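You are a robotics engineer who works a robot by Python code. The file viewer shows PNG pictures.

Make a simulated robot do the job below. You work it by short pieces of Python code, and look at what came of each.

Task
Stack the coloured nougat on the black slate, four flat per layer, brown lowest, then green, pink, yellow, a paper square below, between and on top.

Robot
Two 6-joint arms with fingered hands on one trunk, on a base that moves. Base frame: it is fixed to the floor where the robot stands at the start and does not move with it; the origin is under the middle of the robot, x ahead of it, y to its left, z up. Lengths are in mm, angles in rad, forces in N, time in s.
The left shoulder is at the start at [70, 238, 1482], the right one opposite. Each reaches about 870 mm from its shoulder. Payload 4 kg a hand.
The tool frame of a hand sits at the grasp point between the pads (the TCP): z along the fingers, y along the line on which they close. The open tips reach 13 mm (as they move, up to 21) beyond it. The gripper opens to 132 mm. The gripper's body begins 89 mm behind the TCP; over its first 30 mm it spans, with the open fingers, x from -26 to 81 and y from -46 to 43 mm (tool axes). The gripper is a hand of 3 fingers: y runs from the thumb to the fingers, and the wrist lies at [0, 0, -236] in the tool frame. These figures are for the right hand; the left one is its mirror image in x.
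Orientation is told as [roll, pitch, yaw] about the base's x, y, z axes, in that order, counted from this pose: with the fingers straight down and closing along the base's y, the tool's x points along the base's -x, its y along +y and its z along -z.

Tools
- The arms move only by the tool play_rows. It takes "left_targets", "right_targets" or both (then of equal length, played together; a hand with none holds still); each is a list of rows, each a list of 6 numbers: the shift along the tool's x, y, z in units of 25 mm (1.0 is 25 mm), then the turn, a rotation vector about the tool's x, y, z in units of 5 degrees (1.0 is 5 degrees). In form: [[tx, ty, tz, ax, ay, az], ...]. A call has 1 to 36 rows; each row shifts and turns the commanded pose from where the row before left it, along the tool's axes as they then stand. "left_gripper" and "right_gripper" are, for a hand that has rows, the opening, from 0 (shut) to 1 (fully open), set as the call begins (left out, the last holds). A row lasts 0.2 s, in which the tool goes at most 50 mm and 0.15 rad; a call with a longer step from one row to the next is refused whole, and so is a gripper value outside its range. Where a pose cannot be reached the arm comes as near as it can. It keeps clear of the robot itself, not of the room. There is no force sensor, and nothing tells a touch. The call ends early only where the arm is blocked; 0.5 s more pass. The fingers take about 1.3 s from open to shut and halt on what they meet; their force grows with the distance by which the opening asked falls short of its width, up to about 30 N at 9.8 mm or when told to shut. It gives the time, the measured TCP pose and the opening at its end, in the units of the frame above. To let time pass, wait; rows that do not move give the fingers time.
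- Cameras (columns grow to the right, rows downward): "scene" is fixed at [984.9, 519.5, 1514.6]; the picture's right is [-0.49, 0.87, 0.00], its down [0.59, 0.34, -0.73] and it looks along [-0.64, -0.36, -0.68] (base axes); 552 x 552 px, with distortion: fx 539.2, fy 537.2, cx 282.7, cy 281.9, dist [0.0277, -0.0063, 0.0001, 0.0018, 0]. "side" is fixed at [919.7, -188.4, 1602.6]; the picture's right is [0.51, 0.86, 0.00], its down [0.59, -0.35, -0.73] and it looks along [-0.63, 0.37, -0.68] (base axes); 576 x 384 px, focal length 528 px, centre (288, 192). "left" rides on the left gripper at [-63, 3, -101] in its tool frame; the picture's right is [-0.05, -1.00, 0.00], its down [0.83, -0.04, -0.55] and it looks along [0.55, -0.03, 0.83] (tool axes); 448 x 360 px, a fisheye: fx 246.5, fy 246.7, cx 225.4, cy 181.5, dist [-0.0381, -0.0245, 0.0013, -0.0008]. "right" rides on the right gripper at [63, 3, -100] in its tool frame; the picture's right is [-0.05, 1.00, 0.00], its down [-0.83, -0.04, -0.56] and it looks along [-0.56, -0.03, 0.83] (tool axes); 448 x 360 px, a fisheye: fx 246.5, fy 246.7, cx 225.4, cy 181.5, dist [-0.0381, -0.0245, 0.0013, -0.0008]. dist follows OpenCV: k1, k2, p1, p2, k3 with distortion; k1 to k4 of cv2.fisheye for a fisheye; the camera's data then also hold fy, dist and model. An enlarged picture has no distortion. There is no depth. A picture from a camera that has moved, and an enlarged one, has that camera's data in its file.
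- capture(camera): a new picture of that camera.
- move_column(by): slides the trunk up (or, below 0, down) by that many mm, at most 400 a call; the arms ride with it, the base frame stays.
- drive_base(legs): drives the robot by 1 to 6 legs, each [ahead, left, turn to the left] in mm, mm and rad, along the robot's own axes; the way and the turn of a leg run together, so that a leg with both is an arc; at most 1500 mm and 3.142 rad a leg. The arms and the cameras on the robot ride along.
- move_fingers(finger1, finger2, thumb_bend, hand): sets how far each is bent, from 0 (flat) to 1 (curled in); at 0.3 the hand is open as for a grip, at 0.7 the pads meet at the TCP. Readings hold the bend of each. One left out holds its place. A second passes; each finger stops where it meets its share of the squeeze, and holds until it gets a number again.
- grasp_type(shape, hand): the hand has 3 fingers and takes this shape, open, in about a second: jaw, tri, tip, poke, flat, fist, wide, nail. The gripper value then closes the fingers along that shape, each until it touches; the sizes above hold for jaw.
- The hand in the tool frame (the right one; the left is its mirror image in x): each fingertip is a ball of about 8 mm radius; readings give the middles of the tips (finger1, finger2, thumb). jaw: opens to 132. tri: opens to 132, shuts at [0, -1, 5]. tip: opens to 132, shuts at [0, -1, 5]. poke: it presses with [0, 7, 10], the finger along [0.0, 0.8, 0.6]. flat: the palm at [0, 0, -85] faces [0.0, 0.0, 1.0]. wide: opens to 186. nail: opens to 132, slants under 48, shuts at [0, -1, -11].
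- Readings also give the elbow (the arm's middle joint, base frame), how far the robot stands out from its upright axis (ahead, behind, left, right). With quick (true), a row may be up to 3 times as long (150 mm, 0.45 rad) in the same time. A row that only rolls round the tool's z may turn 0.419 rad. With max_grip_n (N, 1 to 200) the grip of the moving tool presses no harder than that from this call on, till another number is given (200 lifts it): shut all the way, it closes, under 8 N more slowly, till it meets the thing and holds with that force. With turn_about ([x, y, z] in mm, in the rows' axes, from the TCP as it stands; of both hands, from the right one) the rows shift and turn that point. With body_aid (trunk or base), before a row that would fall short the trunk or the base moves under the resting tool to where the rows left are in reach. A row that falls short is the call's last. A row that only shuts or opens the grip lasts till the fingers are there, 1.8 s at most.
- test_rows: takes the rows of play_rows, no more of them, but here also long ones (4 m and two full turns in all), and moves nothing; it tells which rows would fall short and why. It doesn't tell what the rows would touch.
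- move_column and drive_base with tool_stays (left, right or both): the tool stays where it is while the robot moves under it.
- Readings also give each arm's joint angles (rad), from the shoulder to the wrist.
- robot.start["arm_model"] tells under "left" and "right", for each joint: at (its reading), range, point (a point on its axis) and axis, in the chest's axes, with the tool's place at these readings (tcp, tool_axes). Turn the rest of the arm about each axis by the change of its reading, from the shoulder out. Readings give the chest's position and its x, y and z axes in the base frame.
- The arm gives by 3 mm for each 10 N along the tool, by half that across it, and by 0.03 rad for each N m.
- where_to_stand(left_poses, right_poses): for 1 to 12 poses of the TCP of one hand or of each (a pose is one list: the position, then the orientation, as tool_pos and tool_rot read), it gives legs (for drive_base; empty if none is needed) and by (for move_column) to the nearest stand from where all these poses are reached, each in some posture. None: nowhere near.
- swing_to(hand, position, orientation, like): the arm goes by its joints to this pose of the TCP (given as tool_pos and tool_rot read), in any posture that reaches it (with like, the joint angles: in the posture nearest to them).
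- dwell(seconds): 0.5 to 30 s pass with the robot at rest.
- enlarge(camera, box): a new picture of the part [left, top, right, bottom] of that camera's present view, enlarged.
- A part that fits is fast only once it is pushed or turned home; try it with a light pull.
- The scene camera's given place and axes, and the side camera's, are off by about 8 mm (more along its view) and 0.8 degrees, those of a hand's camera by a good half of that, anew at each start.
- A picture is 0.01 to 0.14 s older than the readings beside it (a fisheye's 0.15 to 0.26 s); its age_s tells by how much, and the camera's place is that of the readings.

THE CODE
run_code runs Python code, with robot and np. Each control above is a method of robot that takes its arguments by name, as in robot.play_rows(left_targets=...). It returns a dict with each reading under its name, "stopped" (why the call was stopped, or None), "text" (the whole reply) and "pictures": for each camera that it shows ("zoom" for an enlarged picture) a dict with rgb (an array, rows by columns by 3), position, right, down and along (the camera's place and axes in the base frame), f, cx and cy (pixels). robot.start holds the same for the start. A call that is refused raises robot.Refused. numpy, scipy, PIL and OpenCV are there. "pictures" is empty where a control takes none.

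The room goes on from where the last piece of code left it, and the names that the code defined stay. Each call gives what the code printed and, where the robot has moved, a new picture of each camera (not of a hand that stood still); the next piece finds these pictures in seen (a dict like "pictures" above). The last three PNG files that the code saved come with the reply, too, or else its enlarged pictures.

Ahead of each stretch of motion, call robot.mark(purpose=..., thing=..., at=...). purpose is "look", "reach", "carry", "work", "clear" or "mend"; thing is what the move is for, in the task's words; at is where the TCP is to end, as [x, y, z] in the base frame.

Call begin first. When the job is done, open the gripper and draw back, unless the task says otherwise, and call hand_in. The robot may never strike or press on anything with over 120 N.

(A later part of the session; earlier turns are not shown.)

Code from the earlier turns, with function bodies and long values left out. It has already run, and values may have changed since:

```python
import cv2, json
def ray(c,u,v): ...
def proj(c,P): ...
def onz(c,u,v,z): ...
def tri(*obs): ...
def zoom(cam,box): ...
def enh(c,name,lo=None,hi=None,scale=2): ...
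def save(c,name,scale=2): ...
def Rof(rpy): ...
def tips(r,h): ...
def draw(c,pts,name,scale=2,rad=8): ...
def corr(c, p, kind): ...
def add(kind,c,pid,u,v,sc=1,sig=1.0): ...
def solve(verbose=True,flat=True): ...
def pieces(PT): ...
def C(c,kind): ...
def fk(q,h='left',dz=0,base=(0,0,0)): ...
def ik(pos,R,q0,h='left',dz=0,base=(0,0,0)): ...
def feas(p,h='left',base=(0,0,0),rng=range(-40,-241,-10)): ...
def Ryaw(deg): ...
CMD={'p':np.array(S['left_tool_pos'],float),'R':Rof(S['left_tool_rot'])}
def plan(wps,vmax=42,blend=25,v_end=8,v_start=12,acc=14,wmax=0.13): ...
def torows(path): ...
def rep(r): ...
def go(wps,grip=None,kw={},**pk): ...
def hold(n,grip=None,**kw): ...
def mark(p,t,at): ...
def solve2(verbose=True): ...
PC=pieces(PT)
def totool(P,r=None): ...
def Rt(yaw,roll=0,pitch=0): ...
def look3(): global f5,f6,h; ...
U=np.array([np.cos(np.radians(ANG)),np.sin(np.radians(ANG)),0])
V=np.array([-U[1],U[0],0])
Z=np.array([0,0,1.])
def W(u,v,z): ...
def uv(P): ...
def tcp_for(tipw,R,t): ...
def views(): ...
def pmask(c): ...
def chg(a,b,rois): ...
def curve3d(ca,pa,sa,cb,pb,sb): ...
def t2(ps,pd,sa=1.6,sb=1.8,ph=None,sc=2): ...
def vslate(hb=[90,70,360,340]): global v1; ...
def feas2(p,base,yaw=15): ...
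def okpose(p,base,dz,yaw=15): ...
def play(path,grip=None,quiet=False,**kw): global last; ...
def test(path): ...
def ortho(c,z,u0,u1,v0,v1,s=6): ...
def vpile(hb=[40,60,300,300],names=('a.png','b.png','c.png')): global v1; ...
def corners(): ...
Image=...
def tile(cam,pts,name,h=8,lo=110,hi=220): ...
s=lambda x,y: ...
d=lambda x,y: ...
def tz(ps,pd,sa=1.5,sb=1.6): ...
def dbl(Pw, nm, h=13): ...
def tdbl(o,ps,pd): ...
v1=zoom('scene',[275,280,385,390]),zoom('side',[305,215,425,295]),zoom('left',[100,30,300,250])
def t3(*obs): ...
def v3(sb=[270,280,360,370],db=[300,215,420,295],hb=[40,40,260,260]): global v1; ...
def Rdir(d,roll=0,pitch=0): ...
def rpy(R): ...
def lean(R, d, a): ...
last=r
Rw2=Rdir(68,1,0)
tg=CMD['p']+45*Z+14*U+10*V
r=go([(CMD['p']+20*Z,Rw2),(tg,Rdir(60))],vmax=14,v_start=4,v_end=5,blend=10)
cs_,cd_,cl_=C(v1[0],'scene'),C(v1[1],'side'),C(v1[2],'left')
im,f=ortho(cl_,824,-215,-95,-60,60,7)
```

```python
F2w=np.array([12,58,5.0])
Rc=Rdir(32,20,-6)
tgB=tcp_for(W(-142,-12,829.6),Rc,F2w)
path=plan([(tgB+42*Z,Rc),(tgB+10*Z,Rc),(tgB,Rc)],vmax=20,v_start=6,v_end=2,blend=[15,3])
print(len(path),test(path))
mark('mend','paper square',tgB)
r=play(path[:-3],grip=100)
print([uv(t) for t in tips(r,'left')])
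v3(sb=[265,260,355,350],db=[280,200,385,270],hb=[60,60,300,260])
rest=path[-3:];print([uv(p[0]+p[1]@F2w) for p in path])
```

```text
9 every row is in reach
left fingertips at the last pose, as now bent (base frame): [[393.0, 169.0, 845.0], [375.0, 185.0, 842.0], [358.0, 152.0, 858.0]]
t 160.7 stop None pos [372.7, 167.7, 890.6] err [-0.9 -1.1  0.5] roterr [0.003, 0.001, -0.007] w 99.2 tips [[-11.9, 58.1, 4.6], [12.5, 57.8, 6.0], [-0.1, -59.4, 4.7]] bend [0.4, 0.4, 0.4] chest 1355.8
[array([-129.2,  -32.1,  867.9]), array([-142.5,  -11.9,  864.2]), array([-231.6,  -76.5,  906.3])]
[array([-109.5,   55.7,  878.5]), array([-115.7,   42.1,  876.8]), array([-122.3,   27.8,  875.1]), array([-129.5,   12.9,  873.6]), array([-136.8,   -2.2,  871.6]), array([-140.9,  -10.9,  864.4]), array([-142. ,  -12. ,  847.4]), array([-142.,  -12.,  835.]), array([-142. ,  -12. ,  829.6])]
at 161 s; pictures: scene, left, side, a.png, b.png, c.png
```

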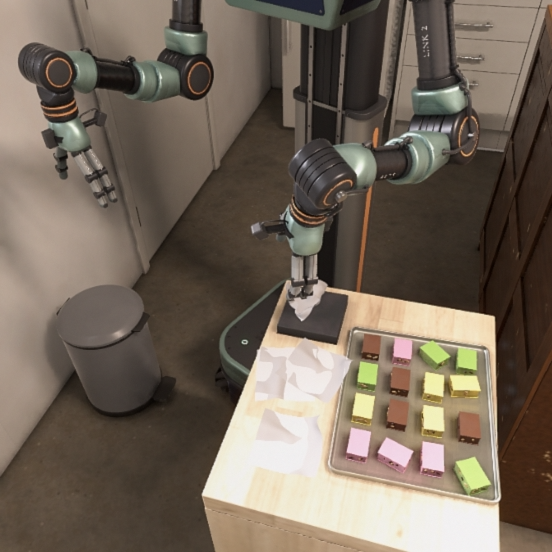

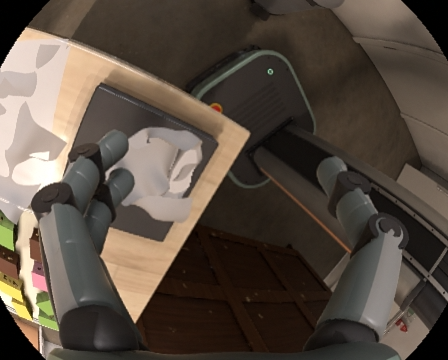

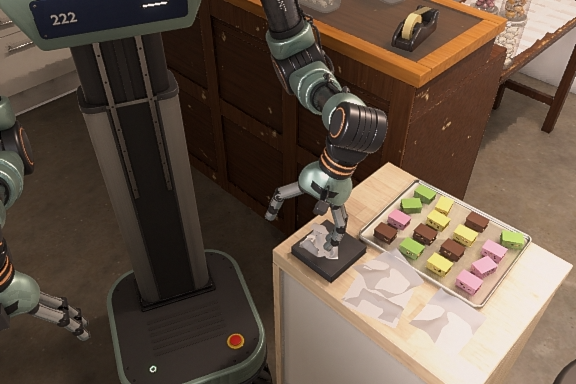

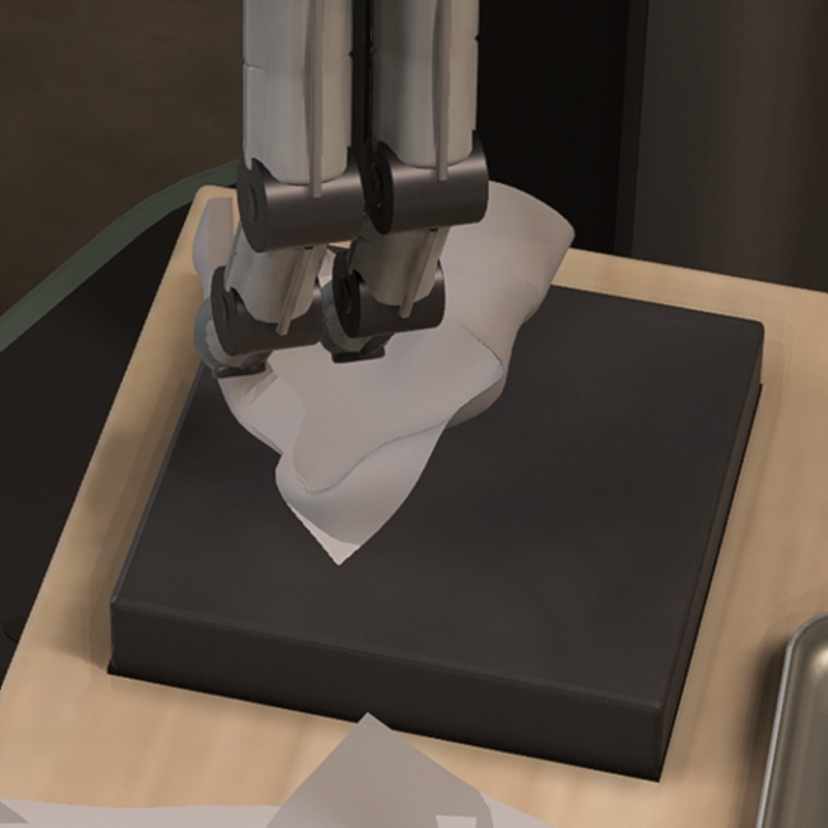

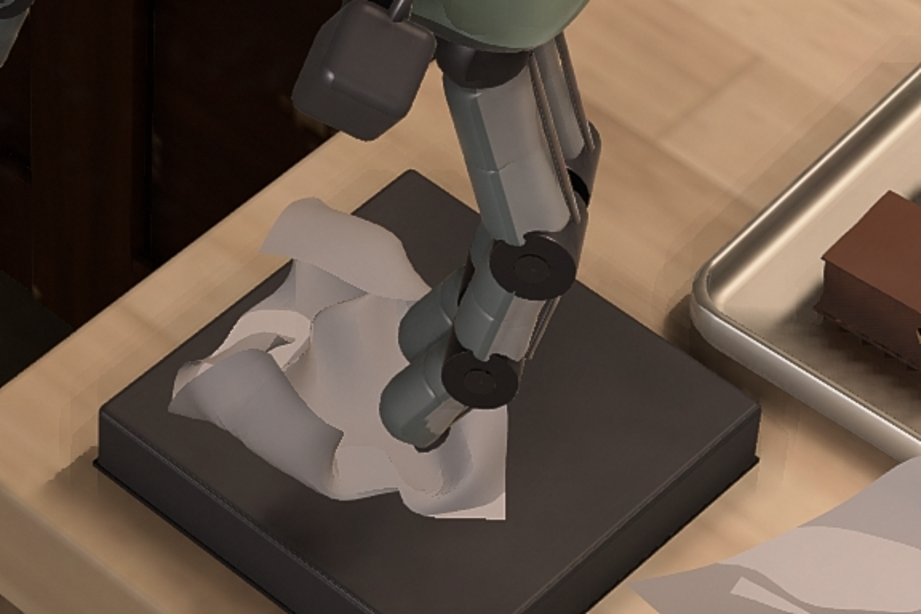

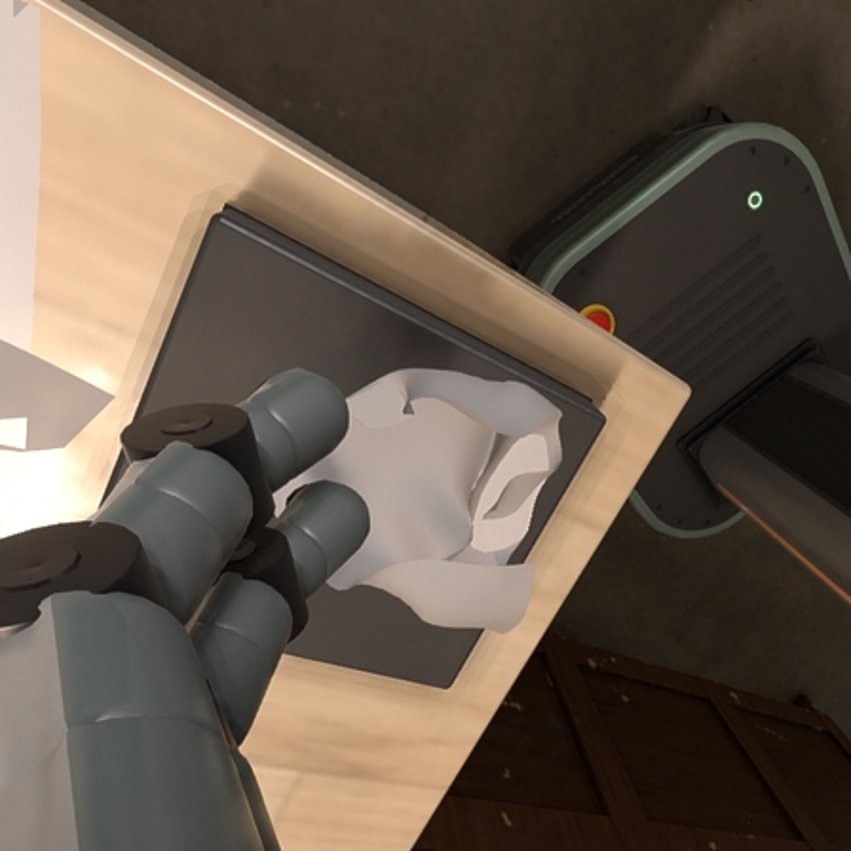

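```python
F2w=np.array([12.3,57.8,5.6])
tgB=tcp_for(W(-142,-12,829.7),Rc,F2w)
r=go([(tgB+8*Z,Rc),(tgB,Rc)],vmax=9,v_start=6,v_end=2,blend=3)
print([uv(t) for t in tips(r,'left')])
za=zoom('side',[280,200,385,270])
Rc2=Rdir(42,20,-6)
r=go([(tcp_for(W(-138,-2,829.7),Rc2,F2w),Rc2)],vmax=6,v_start=4,v_end=3)
v3(sb=[265,260,355,350],db=[280,200,385,270],hb=[60,60,300,260]);save(za,'a.png',1.6)
```

```text
t 162.0 stop None pos [373.2, 165.7, 856.9] err [-0.1 -1.9  1. ] roterr [0.004, -0.002, -0.005] w 99.2 tips [[-11.9, 58.1, 4.6], [12.5, 57.8, 6.0], [-0.1, -59.4, 4.7]] bend [0.4, 0.4, 0.4] chest 1355.8
[array([-129.2,  -34. ,  834.3]), array([-142.5,  -13.9,  830.6]), array([-231.6,  -78.7,  872.5])]
t 163.8 stop None pos [383.0, 172.9, 855.7] err [ 0.2 -1.1 -0.2] roterr [-0.001, -0.002, 0.0] w 99.1 tips [[-11.9, 58.1, 4.6], [11.1, 58.3, 5.0], [-0.1, -59.4, 4.7]] bend [0.4, 0.4, 0.4] chest 1355.8
at 164 s; pictures: scene, left, side, b.png, c.png, a.png
```

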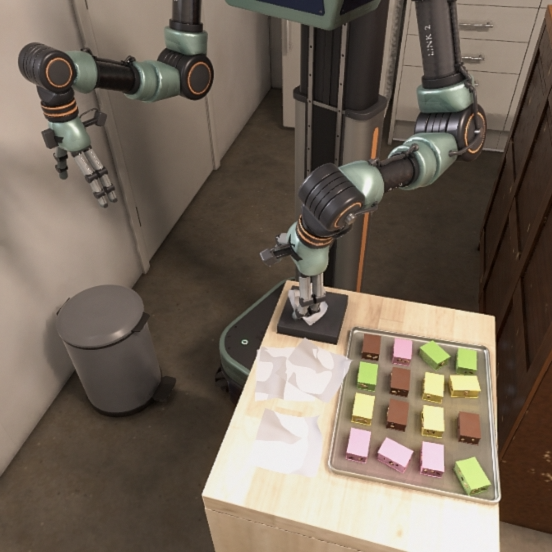

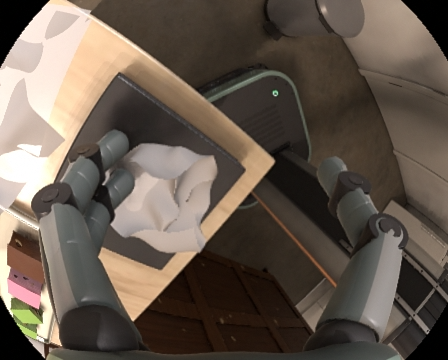

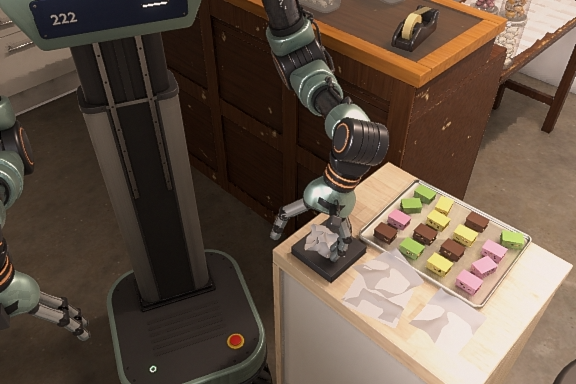

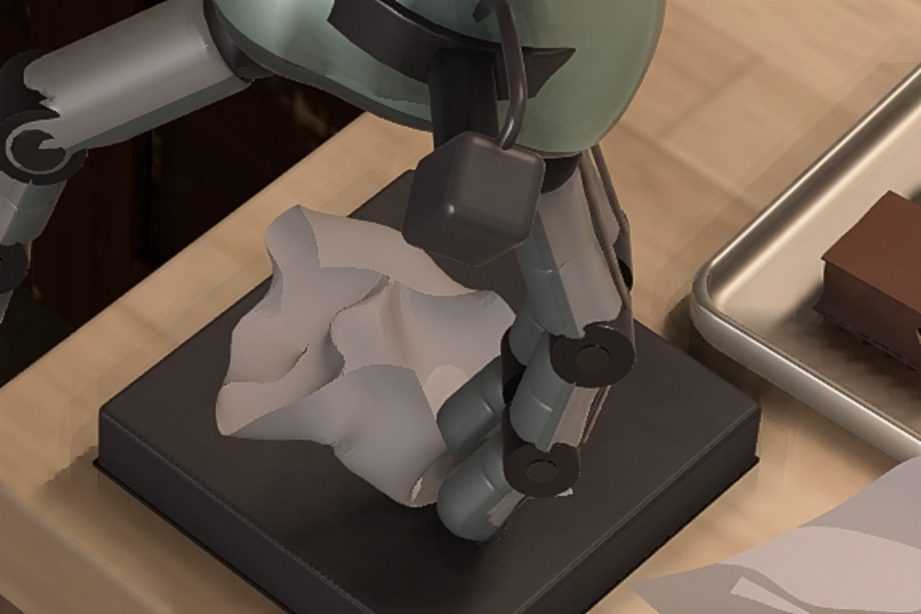

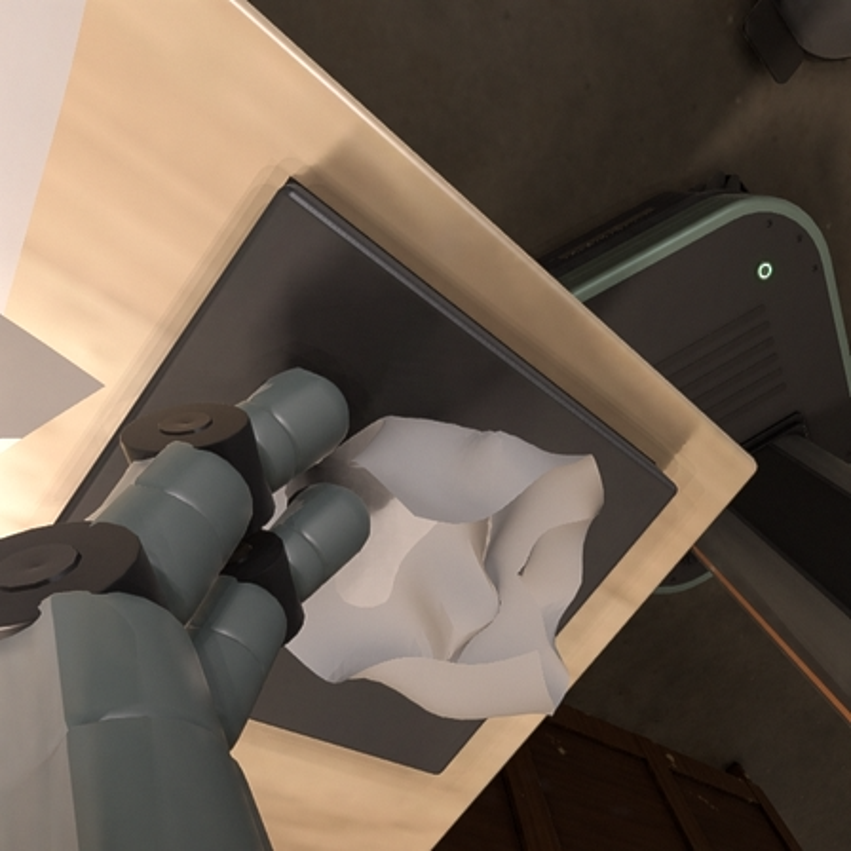

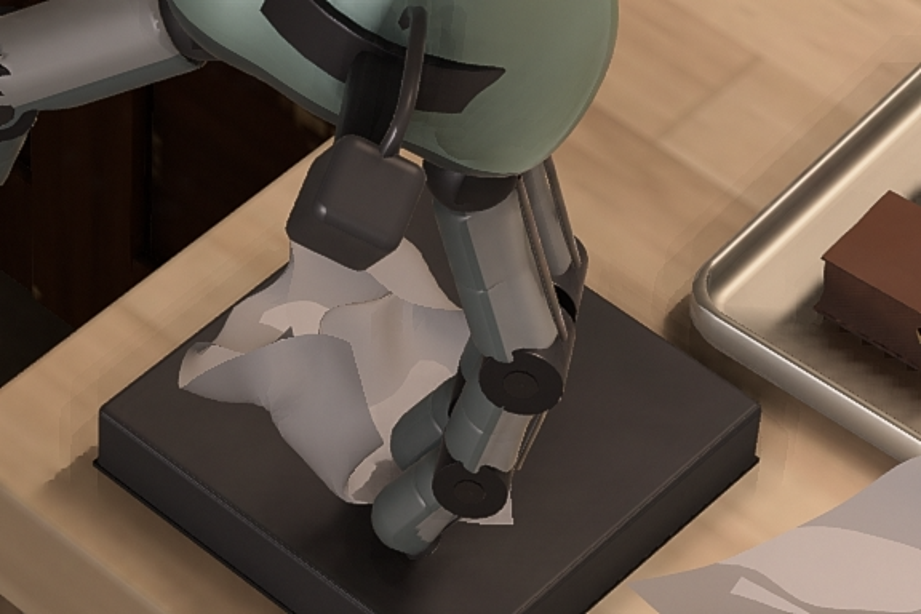

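```python
Rc3=Rdir(68,20,-6)
tg=tcp_for(W(-126,26,829.9),Rc3,F2w)
mark('mend','paper square',tg)
r=go([(tg,Rc3)],vmax=9,v_start=4,v_end=3)
print([uv(t) for t in tips(r,'left')])
v3(sb=[265,260,355,350],db=[280,200,385,270],hb=[60,60,300,260])
```

```text
t 165.9 stop None pos [410.5, 198.3, 855.6] err [-0.4 -1.7 -0.5] roterr [0.001, 0.003, -0.004] w 100.3 tips [[-11.9, 58.1, 4.6], [12.2, 57.7, 5.9], [-0.1, -59.4, 4.7]] bend [0.4, 0.4, 0.4] chest 1355.8
[array([-104.2,   16. ,  832.8]), array([-126.6,   24.3,  829.3]), array([-160.7,  -80.3,  871.4])]
at 166 s; pictures: scene, left, side, a.png, b.png, c.png
```

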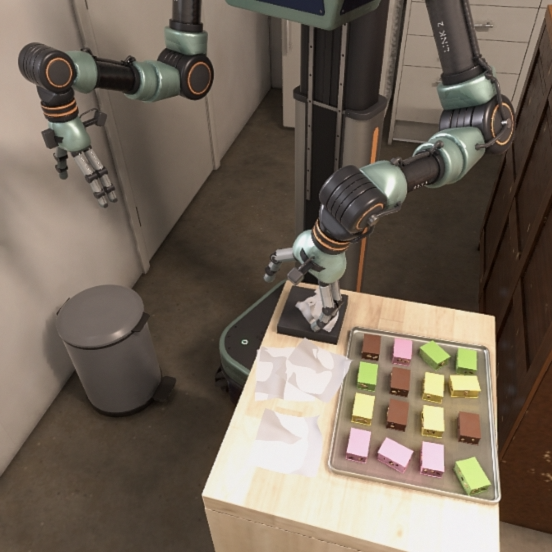

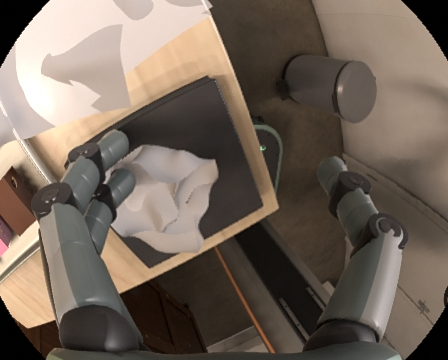

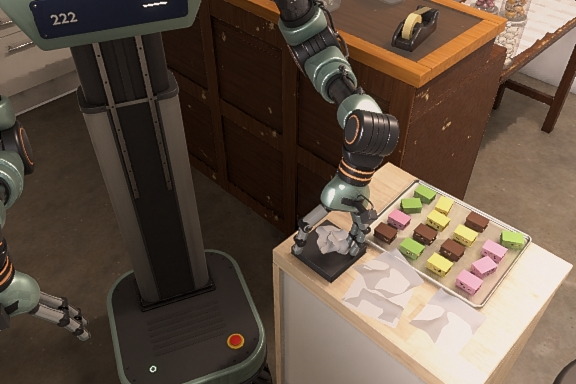

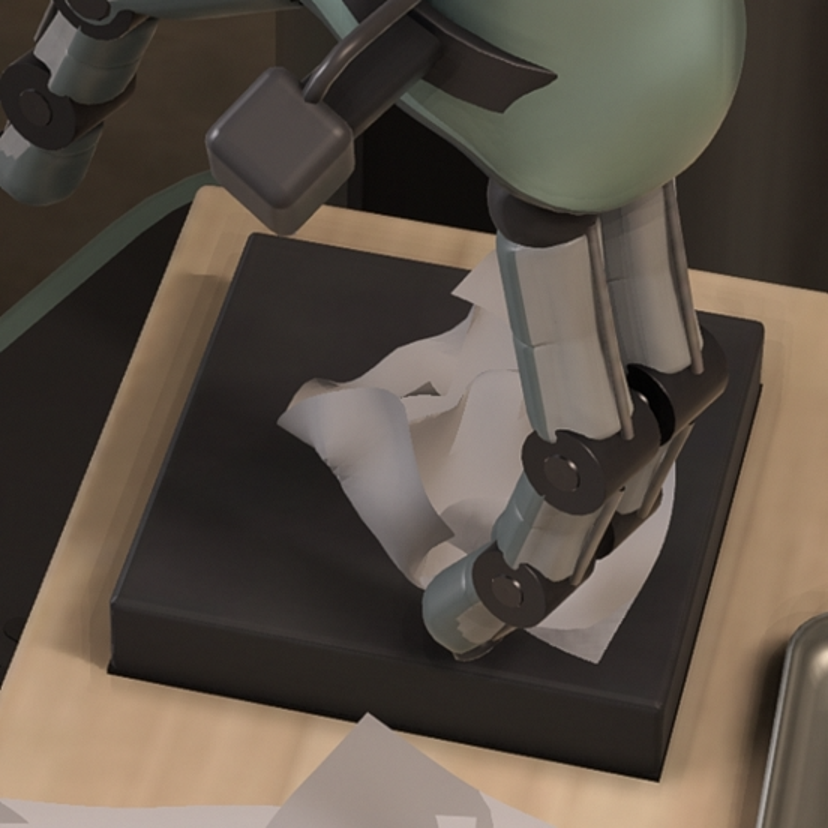

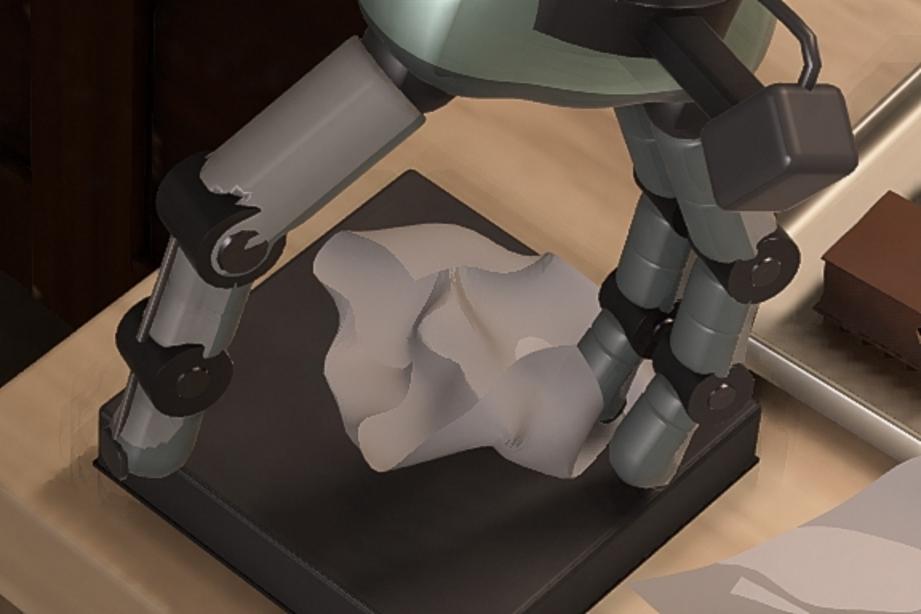

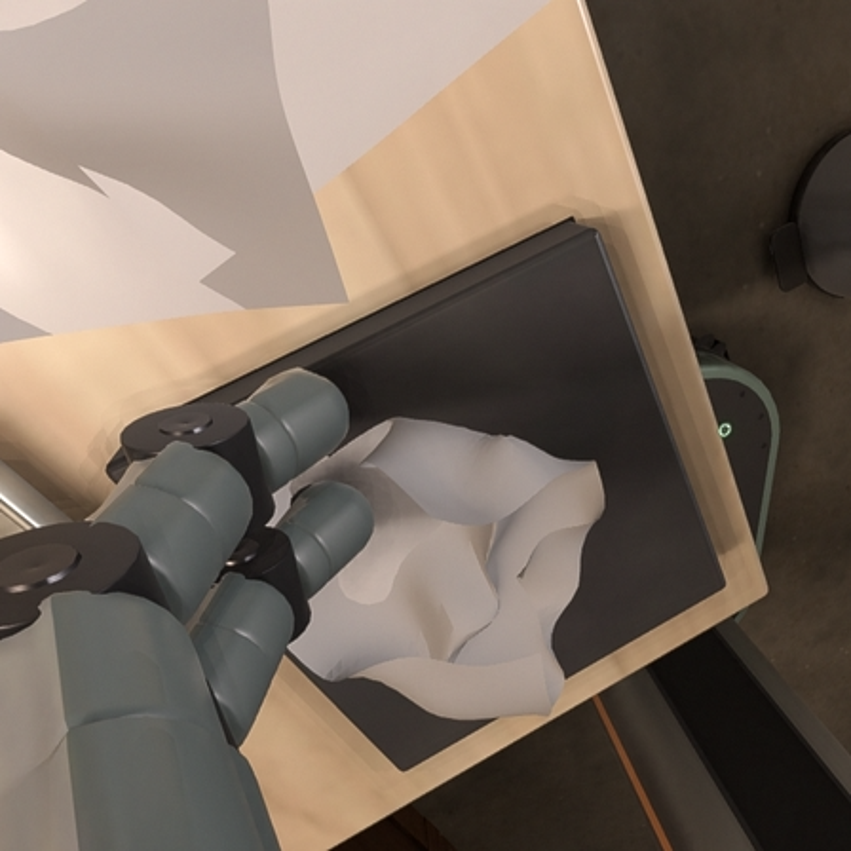

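```python
cs_=C(v1[0],'scene')
for p in ((598,662),(560,648),(528,632),(620,618),(640,590)): print(uv(onz(cs_,p[0]/1.5,p[1]/1.5,821.5)))
zs=zoom('scene',[305,300,350,345]);enh(zs,'a.png',20,215,1.6)
```

```text
[-109.9   40.5  821.5]
[-111.5   33.1  821.5]
[-113.9   26.5  821.5]
[-121.6   42.2  821.5]
[-129.3   44.4  821.5]
at 166 s; pictures: a.png
```

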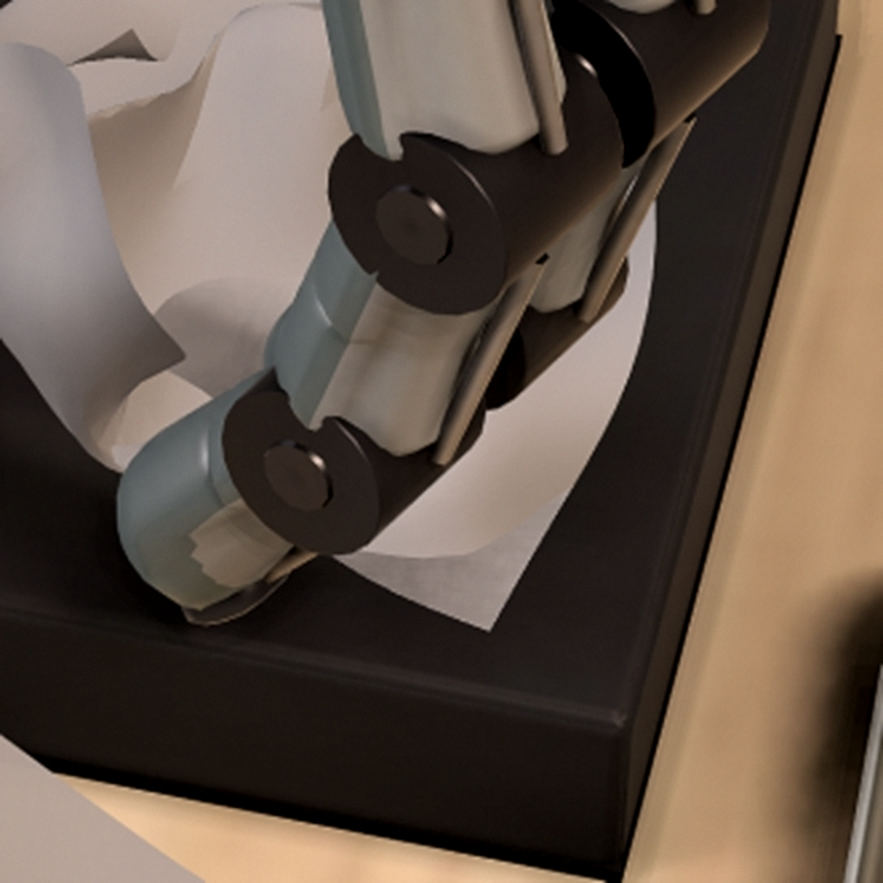

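```python
print({k:(uv(v['c']) if len(v['c'])==3 else v['c'],round(v['ang'],1)) for k,v in PC.items()})
Rc4=Rdir(77,20,-6)
p1=tcp_for(W(-125,27.5,829.9),Rc4,F2w)
pc=PC['r0c0'];Rg=Rt(pc['ang'])
above=np.array([pc['c'][0],pc['c'][1],872.])
mark('mend','paper square',p1)
r=go([(p1,Rc4)],vmax=8,v_start=4,v_end=4,kw=dict(quiet=True))
mark('reach','brown nougat',[pc['c'][0],pc['c'][1],825])
path=plan([(p1+42*Z+8*V,Rc4),(W(-112,60,895),Rdir(86,8,-2)),(above,Rg)],vmax=30,v_start=6,v_end=8,blend=20)
print(len(path),test(path))
r=play(path[:4],quiet=True);r=play(path[4:],grip=32)
v3(sb=[280,270,400,390],db=[290,190,425,280],hb=[130,50,330,250])
```

```text
{'r0c0': (array([-100.9,  111.3,  823. ]), np.float64(19.1)), 'r0c1': (array([-103.7,  161. ,  823. ]), np.float64(17.5)), 'r0c2': (array([-109.6,  211.1,  822.9]), np.float64(62.2)), 'r0c3': (array([-108.5,  260.9,  823. ]), np.float64(15.5)), 'r1c0': (array([-40.4, 114.4, 823. ]), np.float64(17.4)), 'r1c1': (array([-42.9, 164.4, 823.1]), np.float64(16.5)), 'r1c2': (array([-45.2, 214.3, 823. ]), np.float64(15.3)), 'r1c3': (array([-59.5, 258.6, 823. ]), np.float64(117.2)), 'r2c0': (array([ 20.5, 117.6, 823. ]), np.float64(16.4)), 'r2c1': (array([ 17.9, 167.3, 822.9]), np.float64(15.6)), 'r2c2': (array([ 15.4, 217.3, 822.9]), np.float64(19.0)), 'r2c3': (array([ 12.9, 267.2, 822.7]), np.float64(18.1)), 'r3c0': (array([ 81.4, 120.6, 823. ]), np.float64(15.6)), 'r3c1': (array([ 83.3, 171.1, 823.1]), np.float64(87.4)), 'r3c2': (array([ 76.4, 220.6, 823. ]), np.float64(18.9)), 'r3c3': (array([ 87.1, 272.7, 823.1]), np.float64(44.9))}
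8 every row is in reach
left fingertips at the last pose, as now bent (base frame): [[403.0, 400.0, 866.0], [380.0, 393.0, 866.0], [430.0, 285.0, 866.0]]
t 170.4 stop None pos [408.1, 341.4, 873.7] err [-2.6 -0.6  1.7] roterr [-0.003, 0.002, -0.003] w 36.1 tips [[-11.7, 24.9, 4.5], [12.2, 24.6, 4.1], [0.5, -27.5, 4.4]] bend [0.6, 0.6, 0.58] chest 1354.7
at 170 s; pictures: scene, left, side, a.png, b.png, c.png
```

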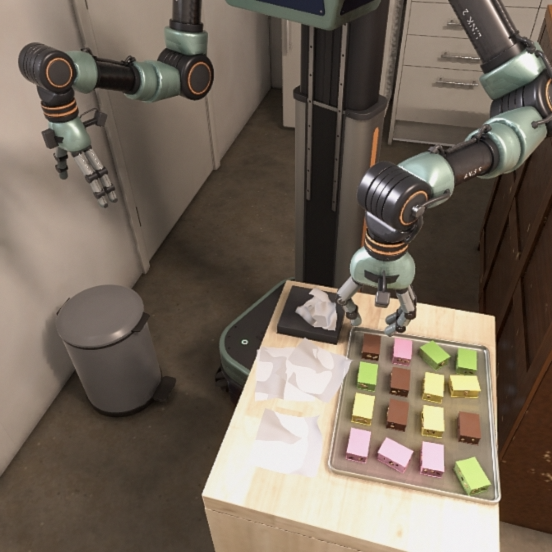

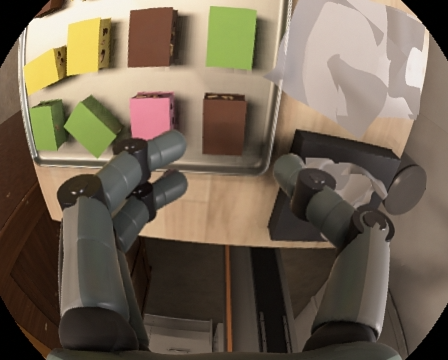

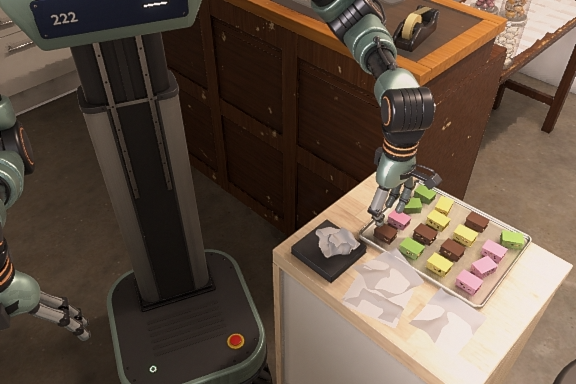

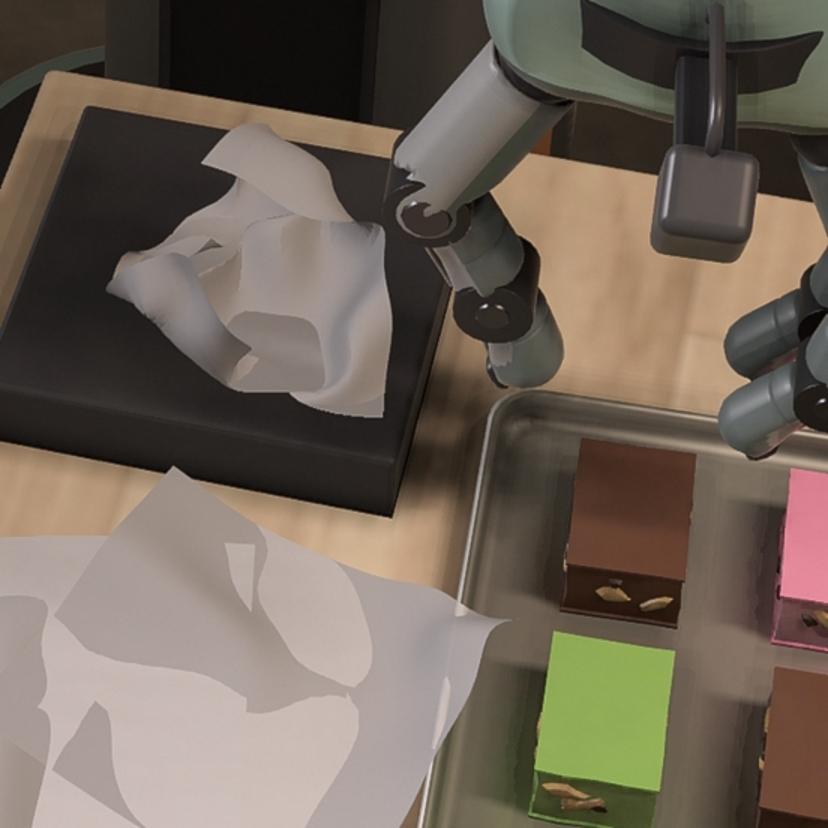

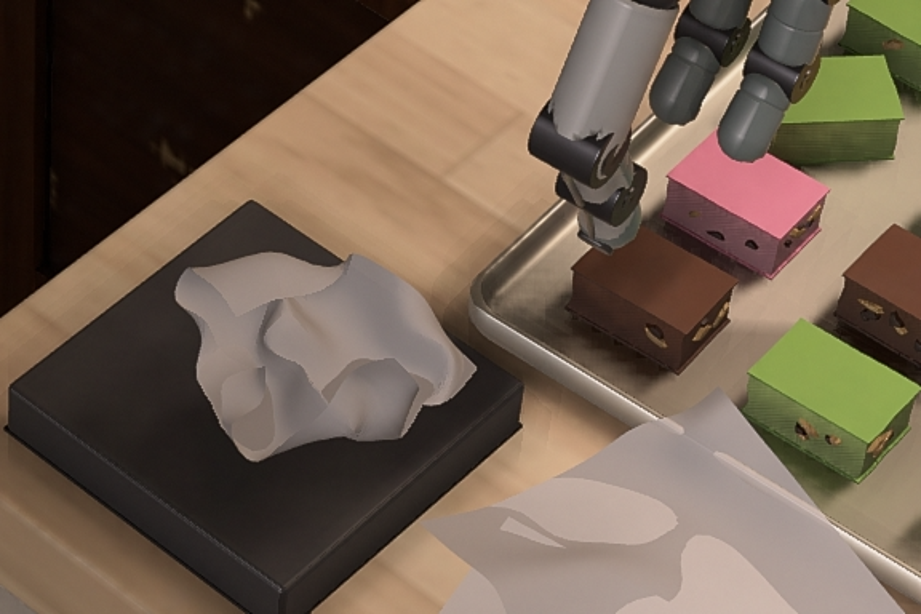

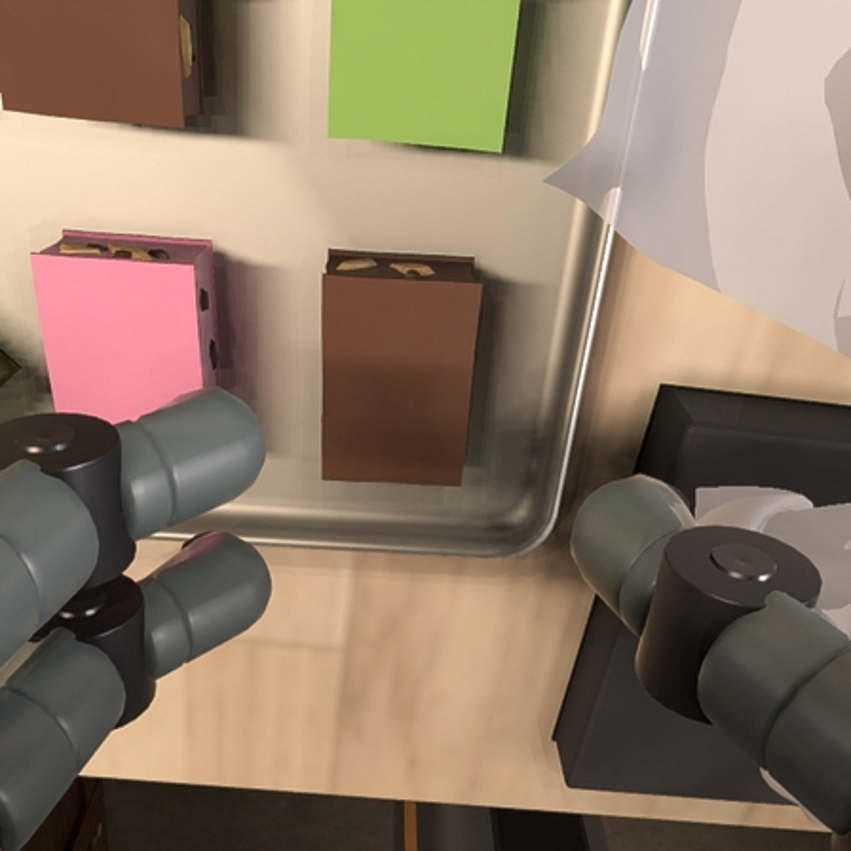

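```python
def topfit(c,ctr,ang,z,half=30,s=8,tol=10,dbg=None):
    """fit the top face (rectangle) of a piece in camera c; returns centre(base), angle, size"""
    a=np.radians(ang);e1=np.array([np.cos(a),np.sin(a),0]);e2=np.array([-np.sin(a),np.cos(a),0])
    g=np.arange(-half,half,1/s);A_,B_=np.meshgrid(g,g,indexing='ij')
    P=np.array([ctr[0],ctr[1],z])+A_[...,None]*e1+B_[...,None]*e2
    q=proj(c,P.reshape(-1,3)).reshape(*A_.shape,2).astype(np.float32)
    im=cv2.GaussianBlur(cv2.remap(c['rgb'],q[...,0],q[...,1],cv2.INTER_LINEAR),(0,0),1.5).astype(float)
    n=len(g);mid=n//2;ed={}
    def edge(prof,lo,hi):
        d=np.linalg.norm(prof[2:]-prof[:-2],axis=1);x=g[1:-1];m=(x>=lo)&(x<=hi)
        # first strong step going outward
        idx=np.where(m)[0]; idx=idx if lo>0 else idx[::-1]
        th=max(4,0.3*d[m].max())
        for k in idx:
            if d[k]>=th and d[k]>=d[k-1] and d[k]>=d[k+1]: return x[k]
        return np.nan
    L=[];Rr_=[];F=[];N=[]
    for t in (-14,-7,0,7,14):
        k=mid+int(t*s);pr=im[k-8:k+8].mean(0);L.append((t,edge(pr,9,19)));Rr_.append((t,edge(pr,-19,-9)))
    for t in (-8,0,8):
        k=mid+int(t*s);pr=im[:,k-8:k+8].mean(1);F.append(edge(pr,15,26));N.append(edge(pr,-26,-15))
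    L=np.array(L);Rr_=np.array(Rr_)
    from scipy.stats import theilslopes
    ok=~np.isnan(L[:,1]+Rr_[:,1]);mi=(L[ok,1]+Rr_[ok,1])/2;sl=theilslopes(mi,L[ok,0])[0]
    b=np.median(mi-sl*L[ok,0]);aa=(np.nanmedian(F)+np.nanmedian(N))/2
    if dbg:
        v=im.astype(np.uint8).copy()
        for t,x in list(L)+list(Rr_):
            if x==x: cv2.circle(v,(int(mid+x*s),int(mid+t*s)),2,(0,0,255),-1)
        for t,x in list(zip((-8,0,8),F))+list(zip((-8,0,8),N)):
            if x==x: cv2.circle(v,(int(mid+t*s),int(mid+x*s)),2,(0,0,255),-1)
        Image.fromarray(v[::-1,::-1]).save(dbg)
    return np.array([ctr[0],ctr[1],z])+aa*e1+b*e2, ang+np.degrees(np.arctan(sl)), (np.nanmedian(F)-np.nanmedian(N),np.nanmedian(L[:,1]-Rr_[:,1]))
def handzoom(P,h=55):
    c=robot.capture(camera='left')['pictures']['left'];q=proj(C(c,'left'),np.array([P]))[0]
    x=int(np.clip(q[0],h,448-h));y=int(np.clip(q[1],h,360-h));return C(zoom('left',[x-h,y-h,x+h,y+h]),'left')
def intool(P,r=None):
    r=r or last;return Rof(r['left_tool_rot']).T@(np.array(P)-np.array(r['left_tool_pos']))
hz=handzoom(pc['c']);ctr,an,sz=topfit(hz,pc['c'],pc['ang'],823,dbg='a.png');print(ctr,an,sz,'tool',intool(ctr),'vs CMD',CMD['R'].T@(pc['c']-CMD['p']))
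zs=zoom('scene',[292,280,344,332]);enh(zs,'b.png',30,215,1.6)
zd=zoom('side',[305,218,371,262]);enh(zd,'c.png',30,200,1.7)
```

```text
[411.9 343.3 823. ] 18.86524352902484 (np.float64(39.5), np.float64(27.5)) tool [-4.4  0.7 50.7] vs CMD [ 0.  0. 49.]
at 170 s; pictures: a.png, b.png, c.png
```

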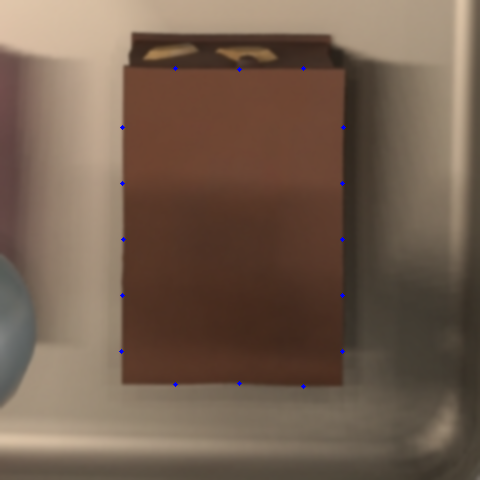

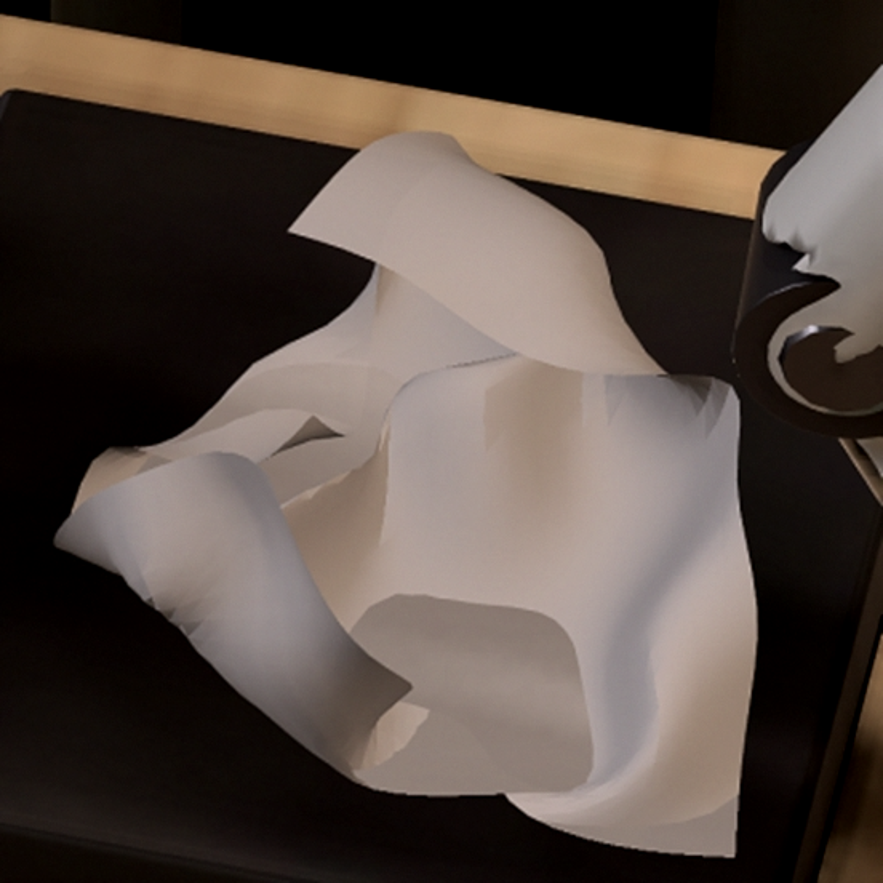

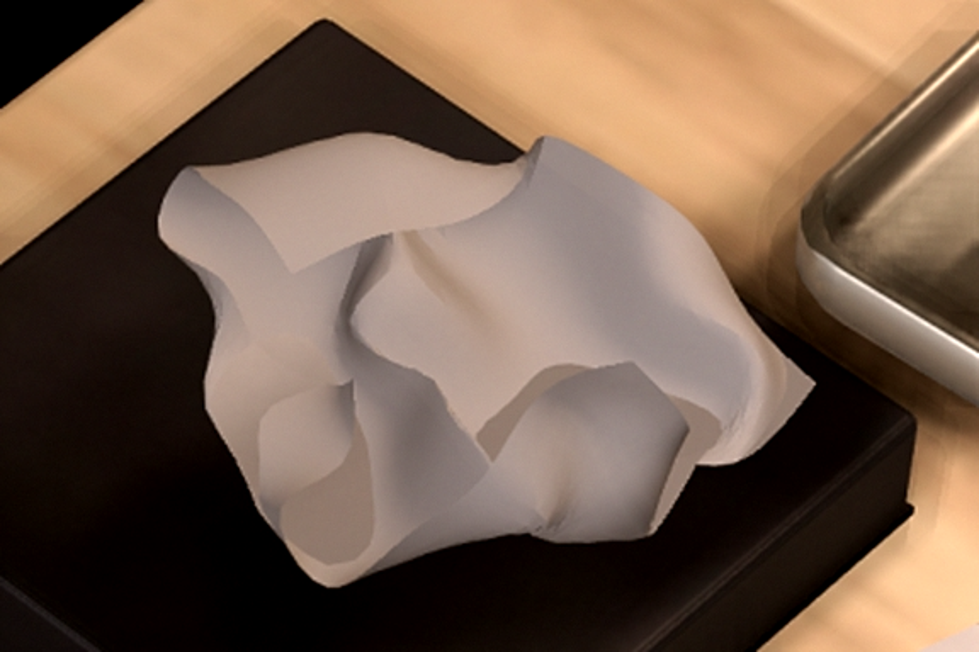

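```python
tg=CMD['p']+CMD['R']@np.array([-3,0.7,0]);tg[2]=824.8
mark('reach','brown nougat',tg)
r=go([(tg+16*Z,Rg),(tg,Rg)],vmax=18,v_start=8,v_end=3,blend=6)
za=zoom('left',[150,110,300,250]);save(za,'a.png',1.8)
r=hold(2,grip=23,max_grip_n=8)
zb=zoom('left',[150,110,300,250]);save(zb,'b.png',1.8)
zc=zoom('side',[360,205,420,245]);save(zc,'c.png',1.6)
```

```text
t 171.6 stop None pos [413.1, 341.9, 823.7] err [-0.2 -1.7 -1.1] roterr [-0.003, 0.002, -0.003] w 31.4 tips [[-12.0, 23.2, 4.7], [12.7, 23.4, 4.6], [0.4, -25.4, 3.7]] bend [0.61, 0.61, 0.6] chest 1354.7
t 172.8 stop None pos [413.1, 342.0, 824.0] err [-0.2 -1.6 -0.8] roterr [-0.003, 0.002, -0.003] w 27.0 tips [[-12.0, 21.0, 4.6], [12.2, 20.5, 4.7], [-0.1, -21.8, 3.3]] bend [0.63, 0.63, 0.62] chest 1354.7
at 173 s; pictures: scene, left, side, a.png, b.png, c.png
```

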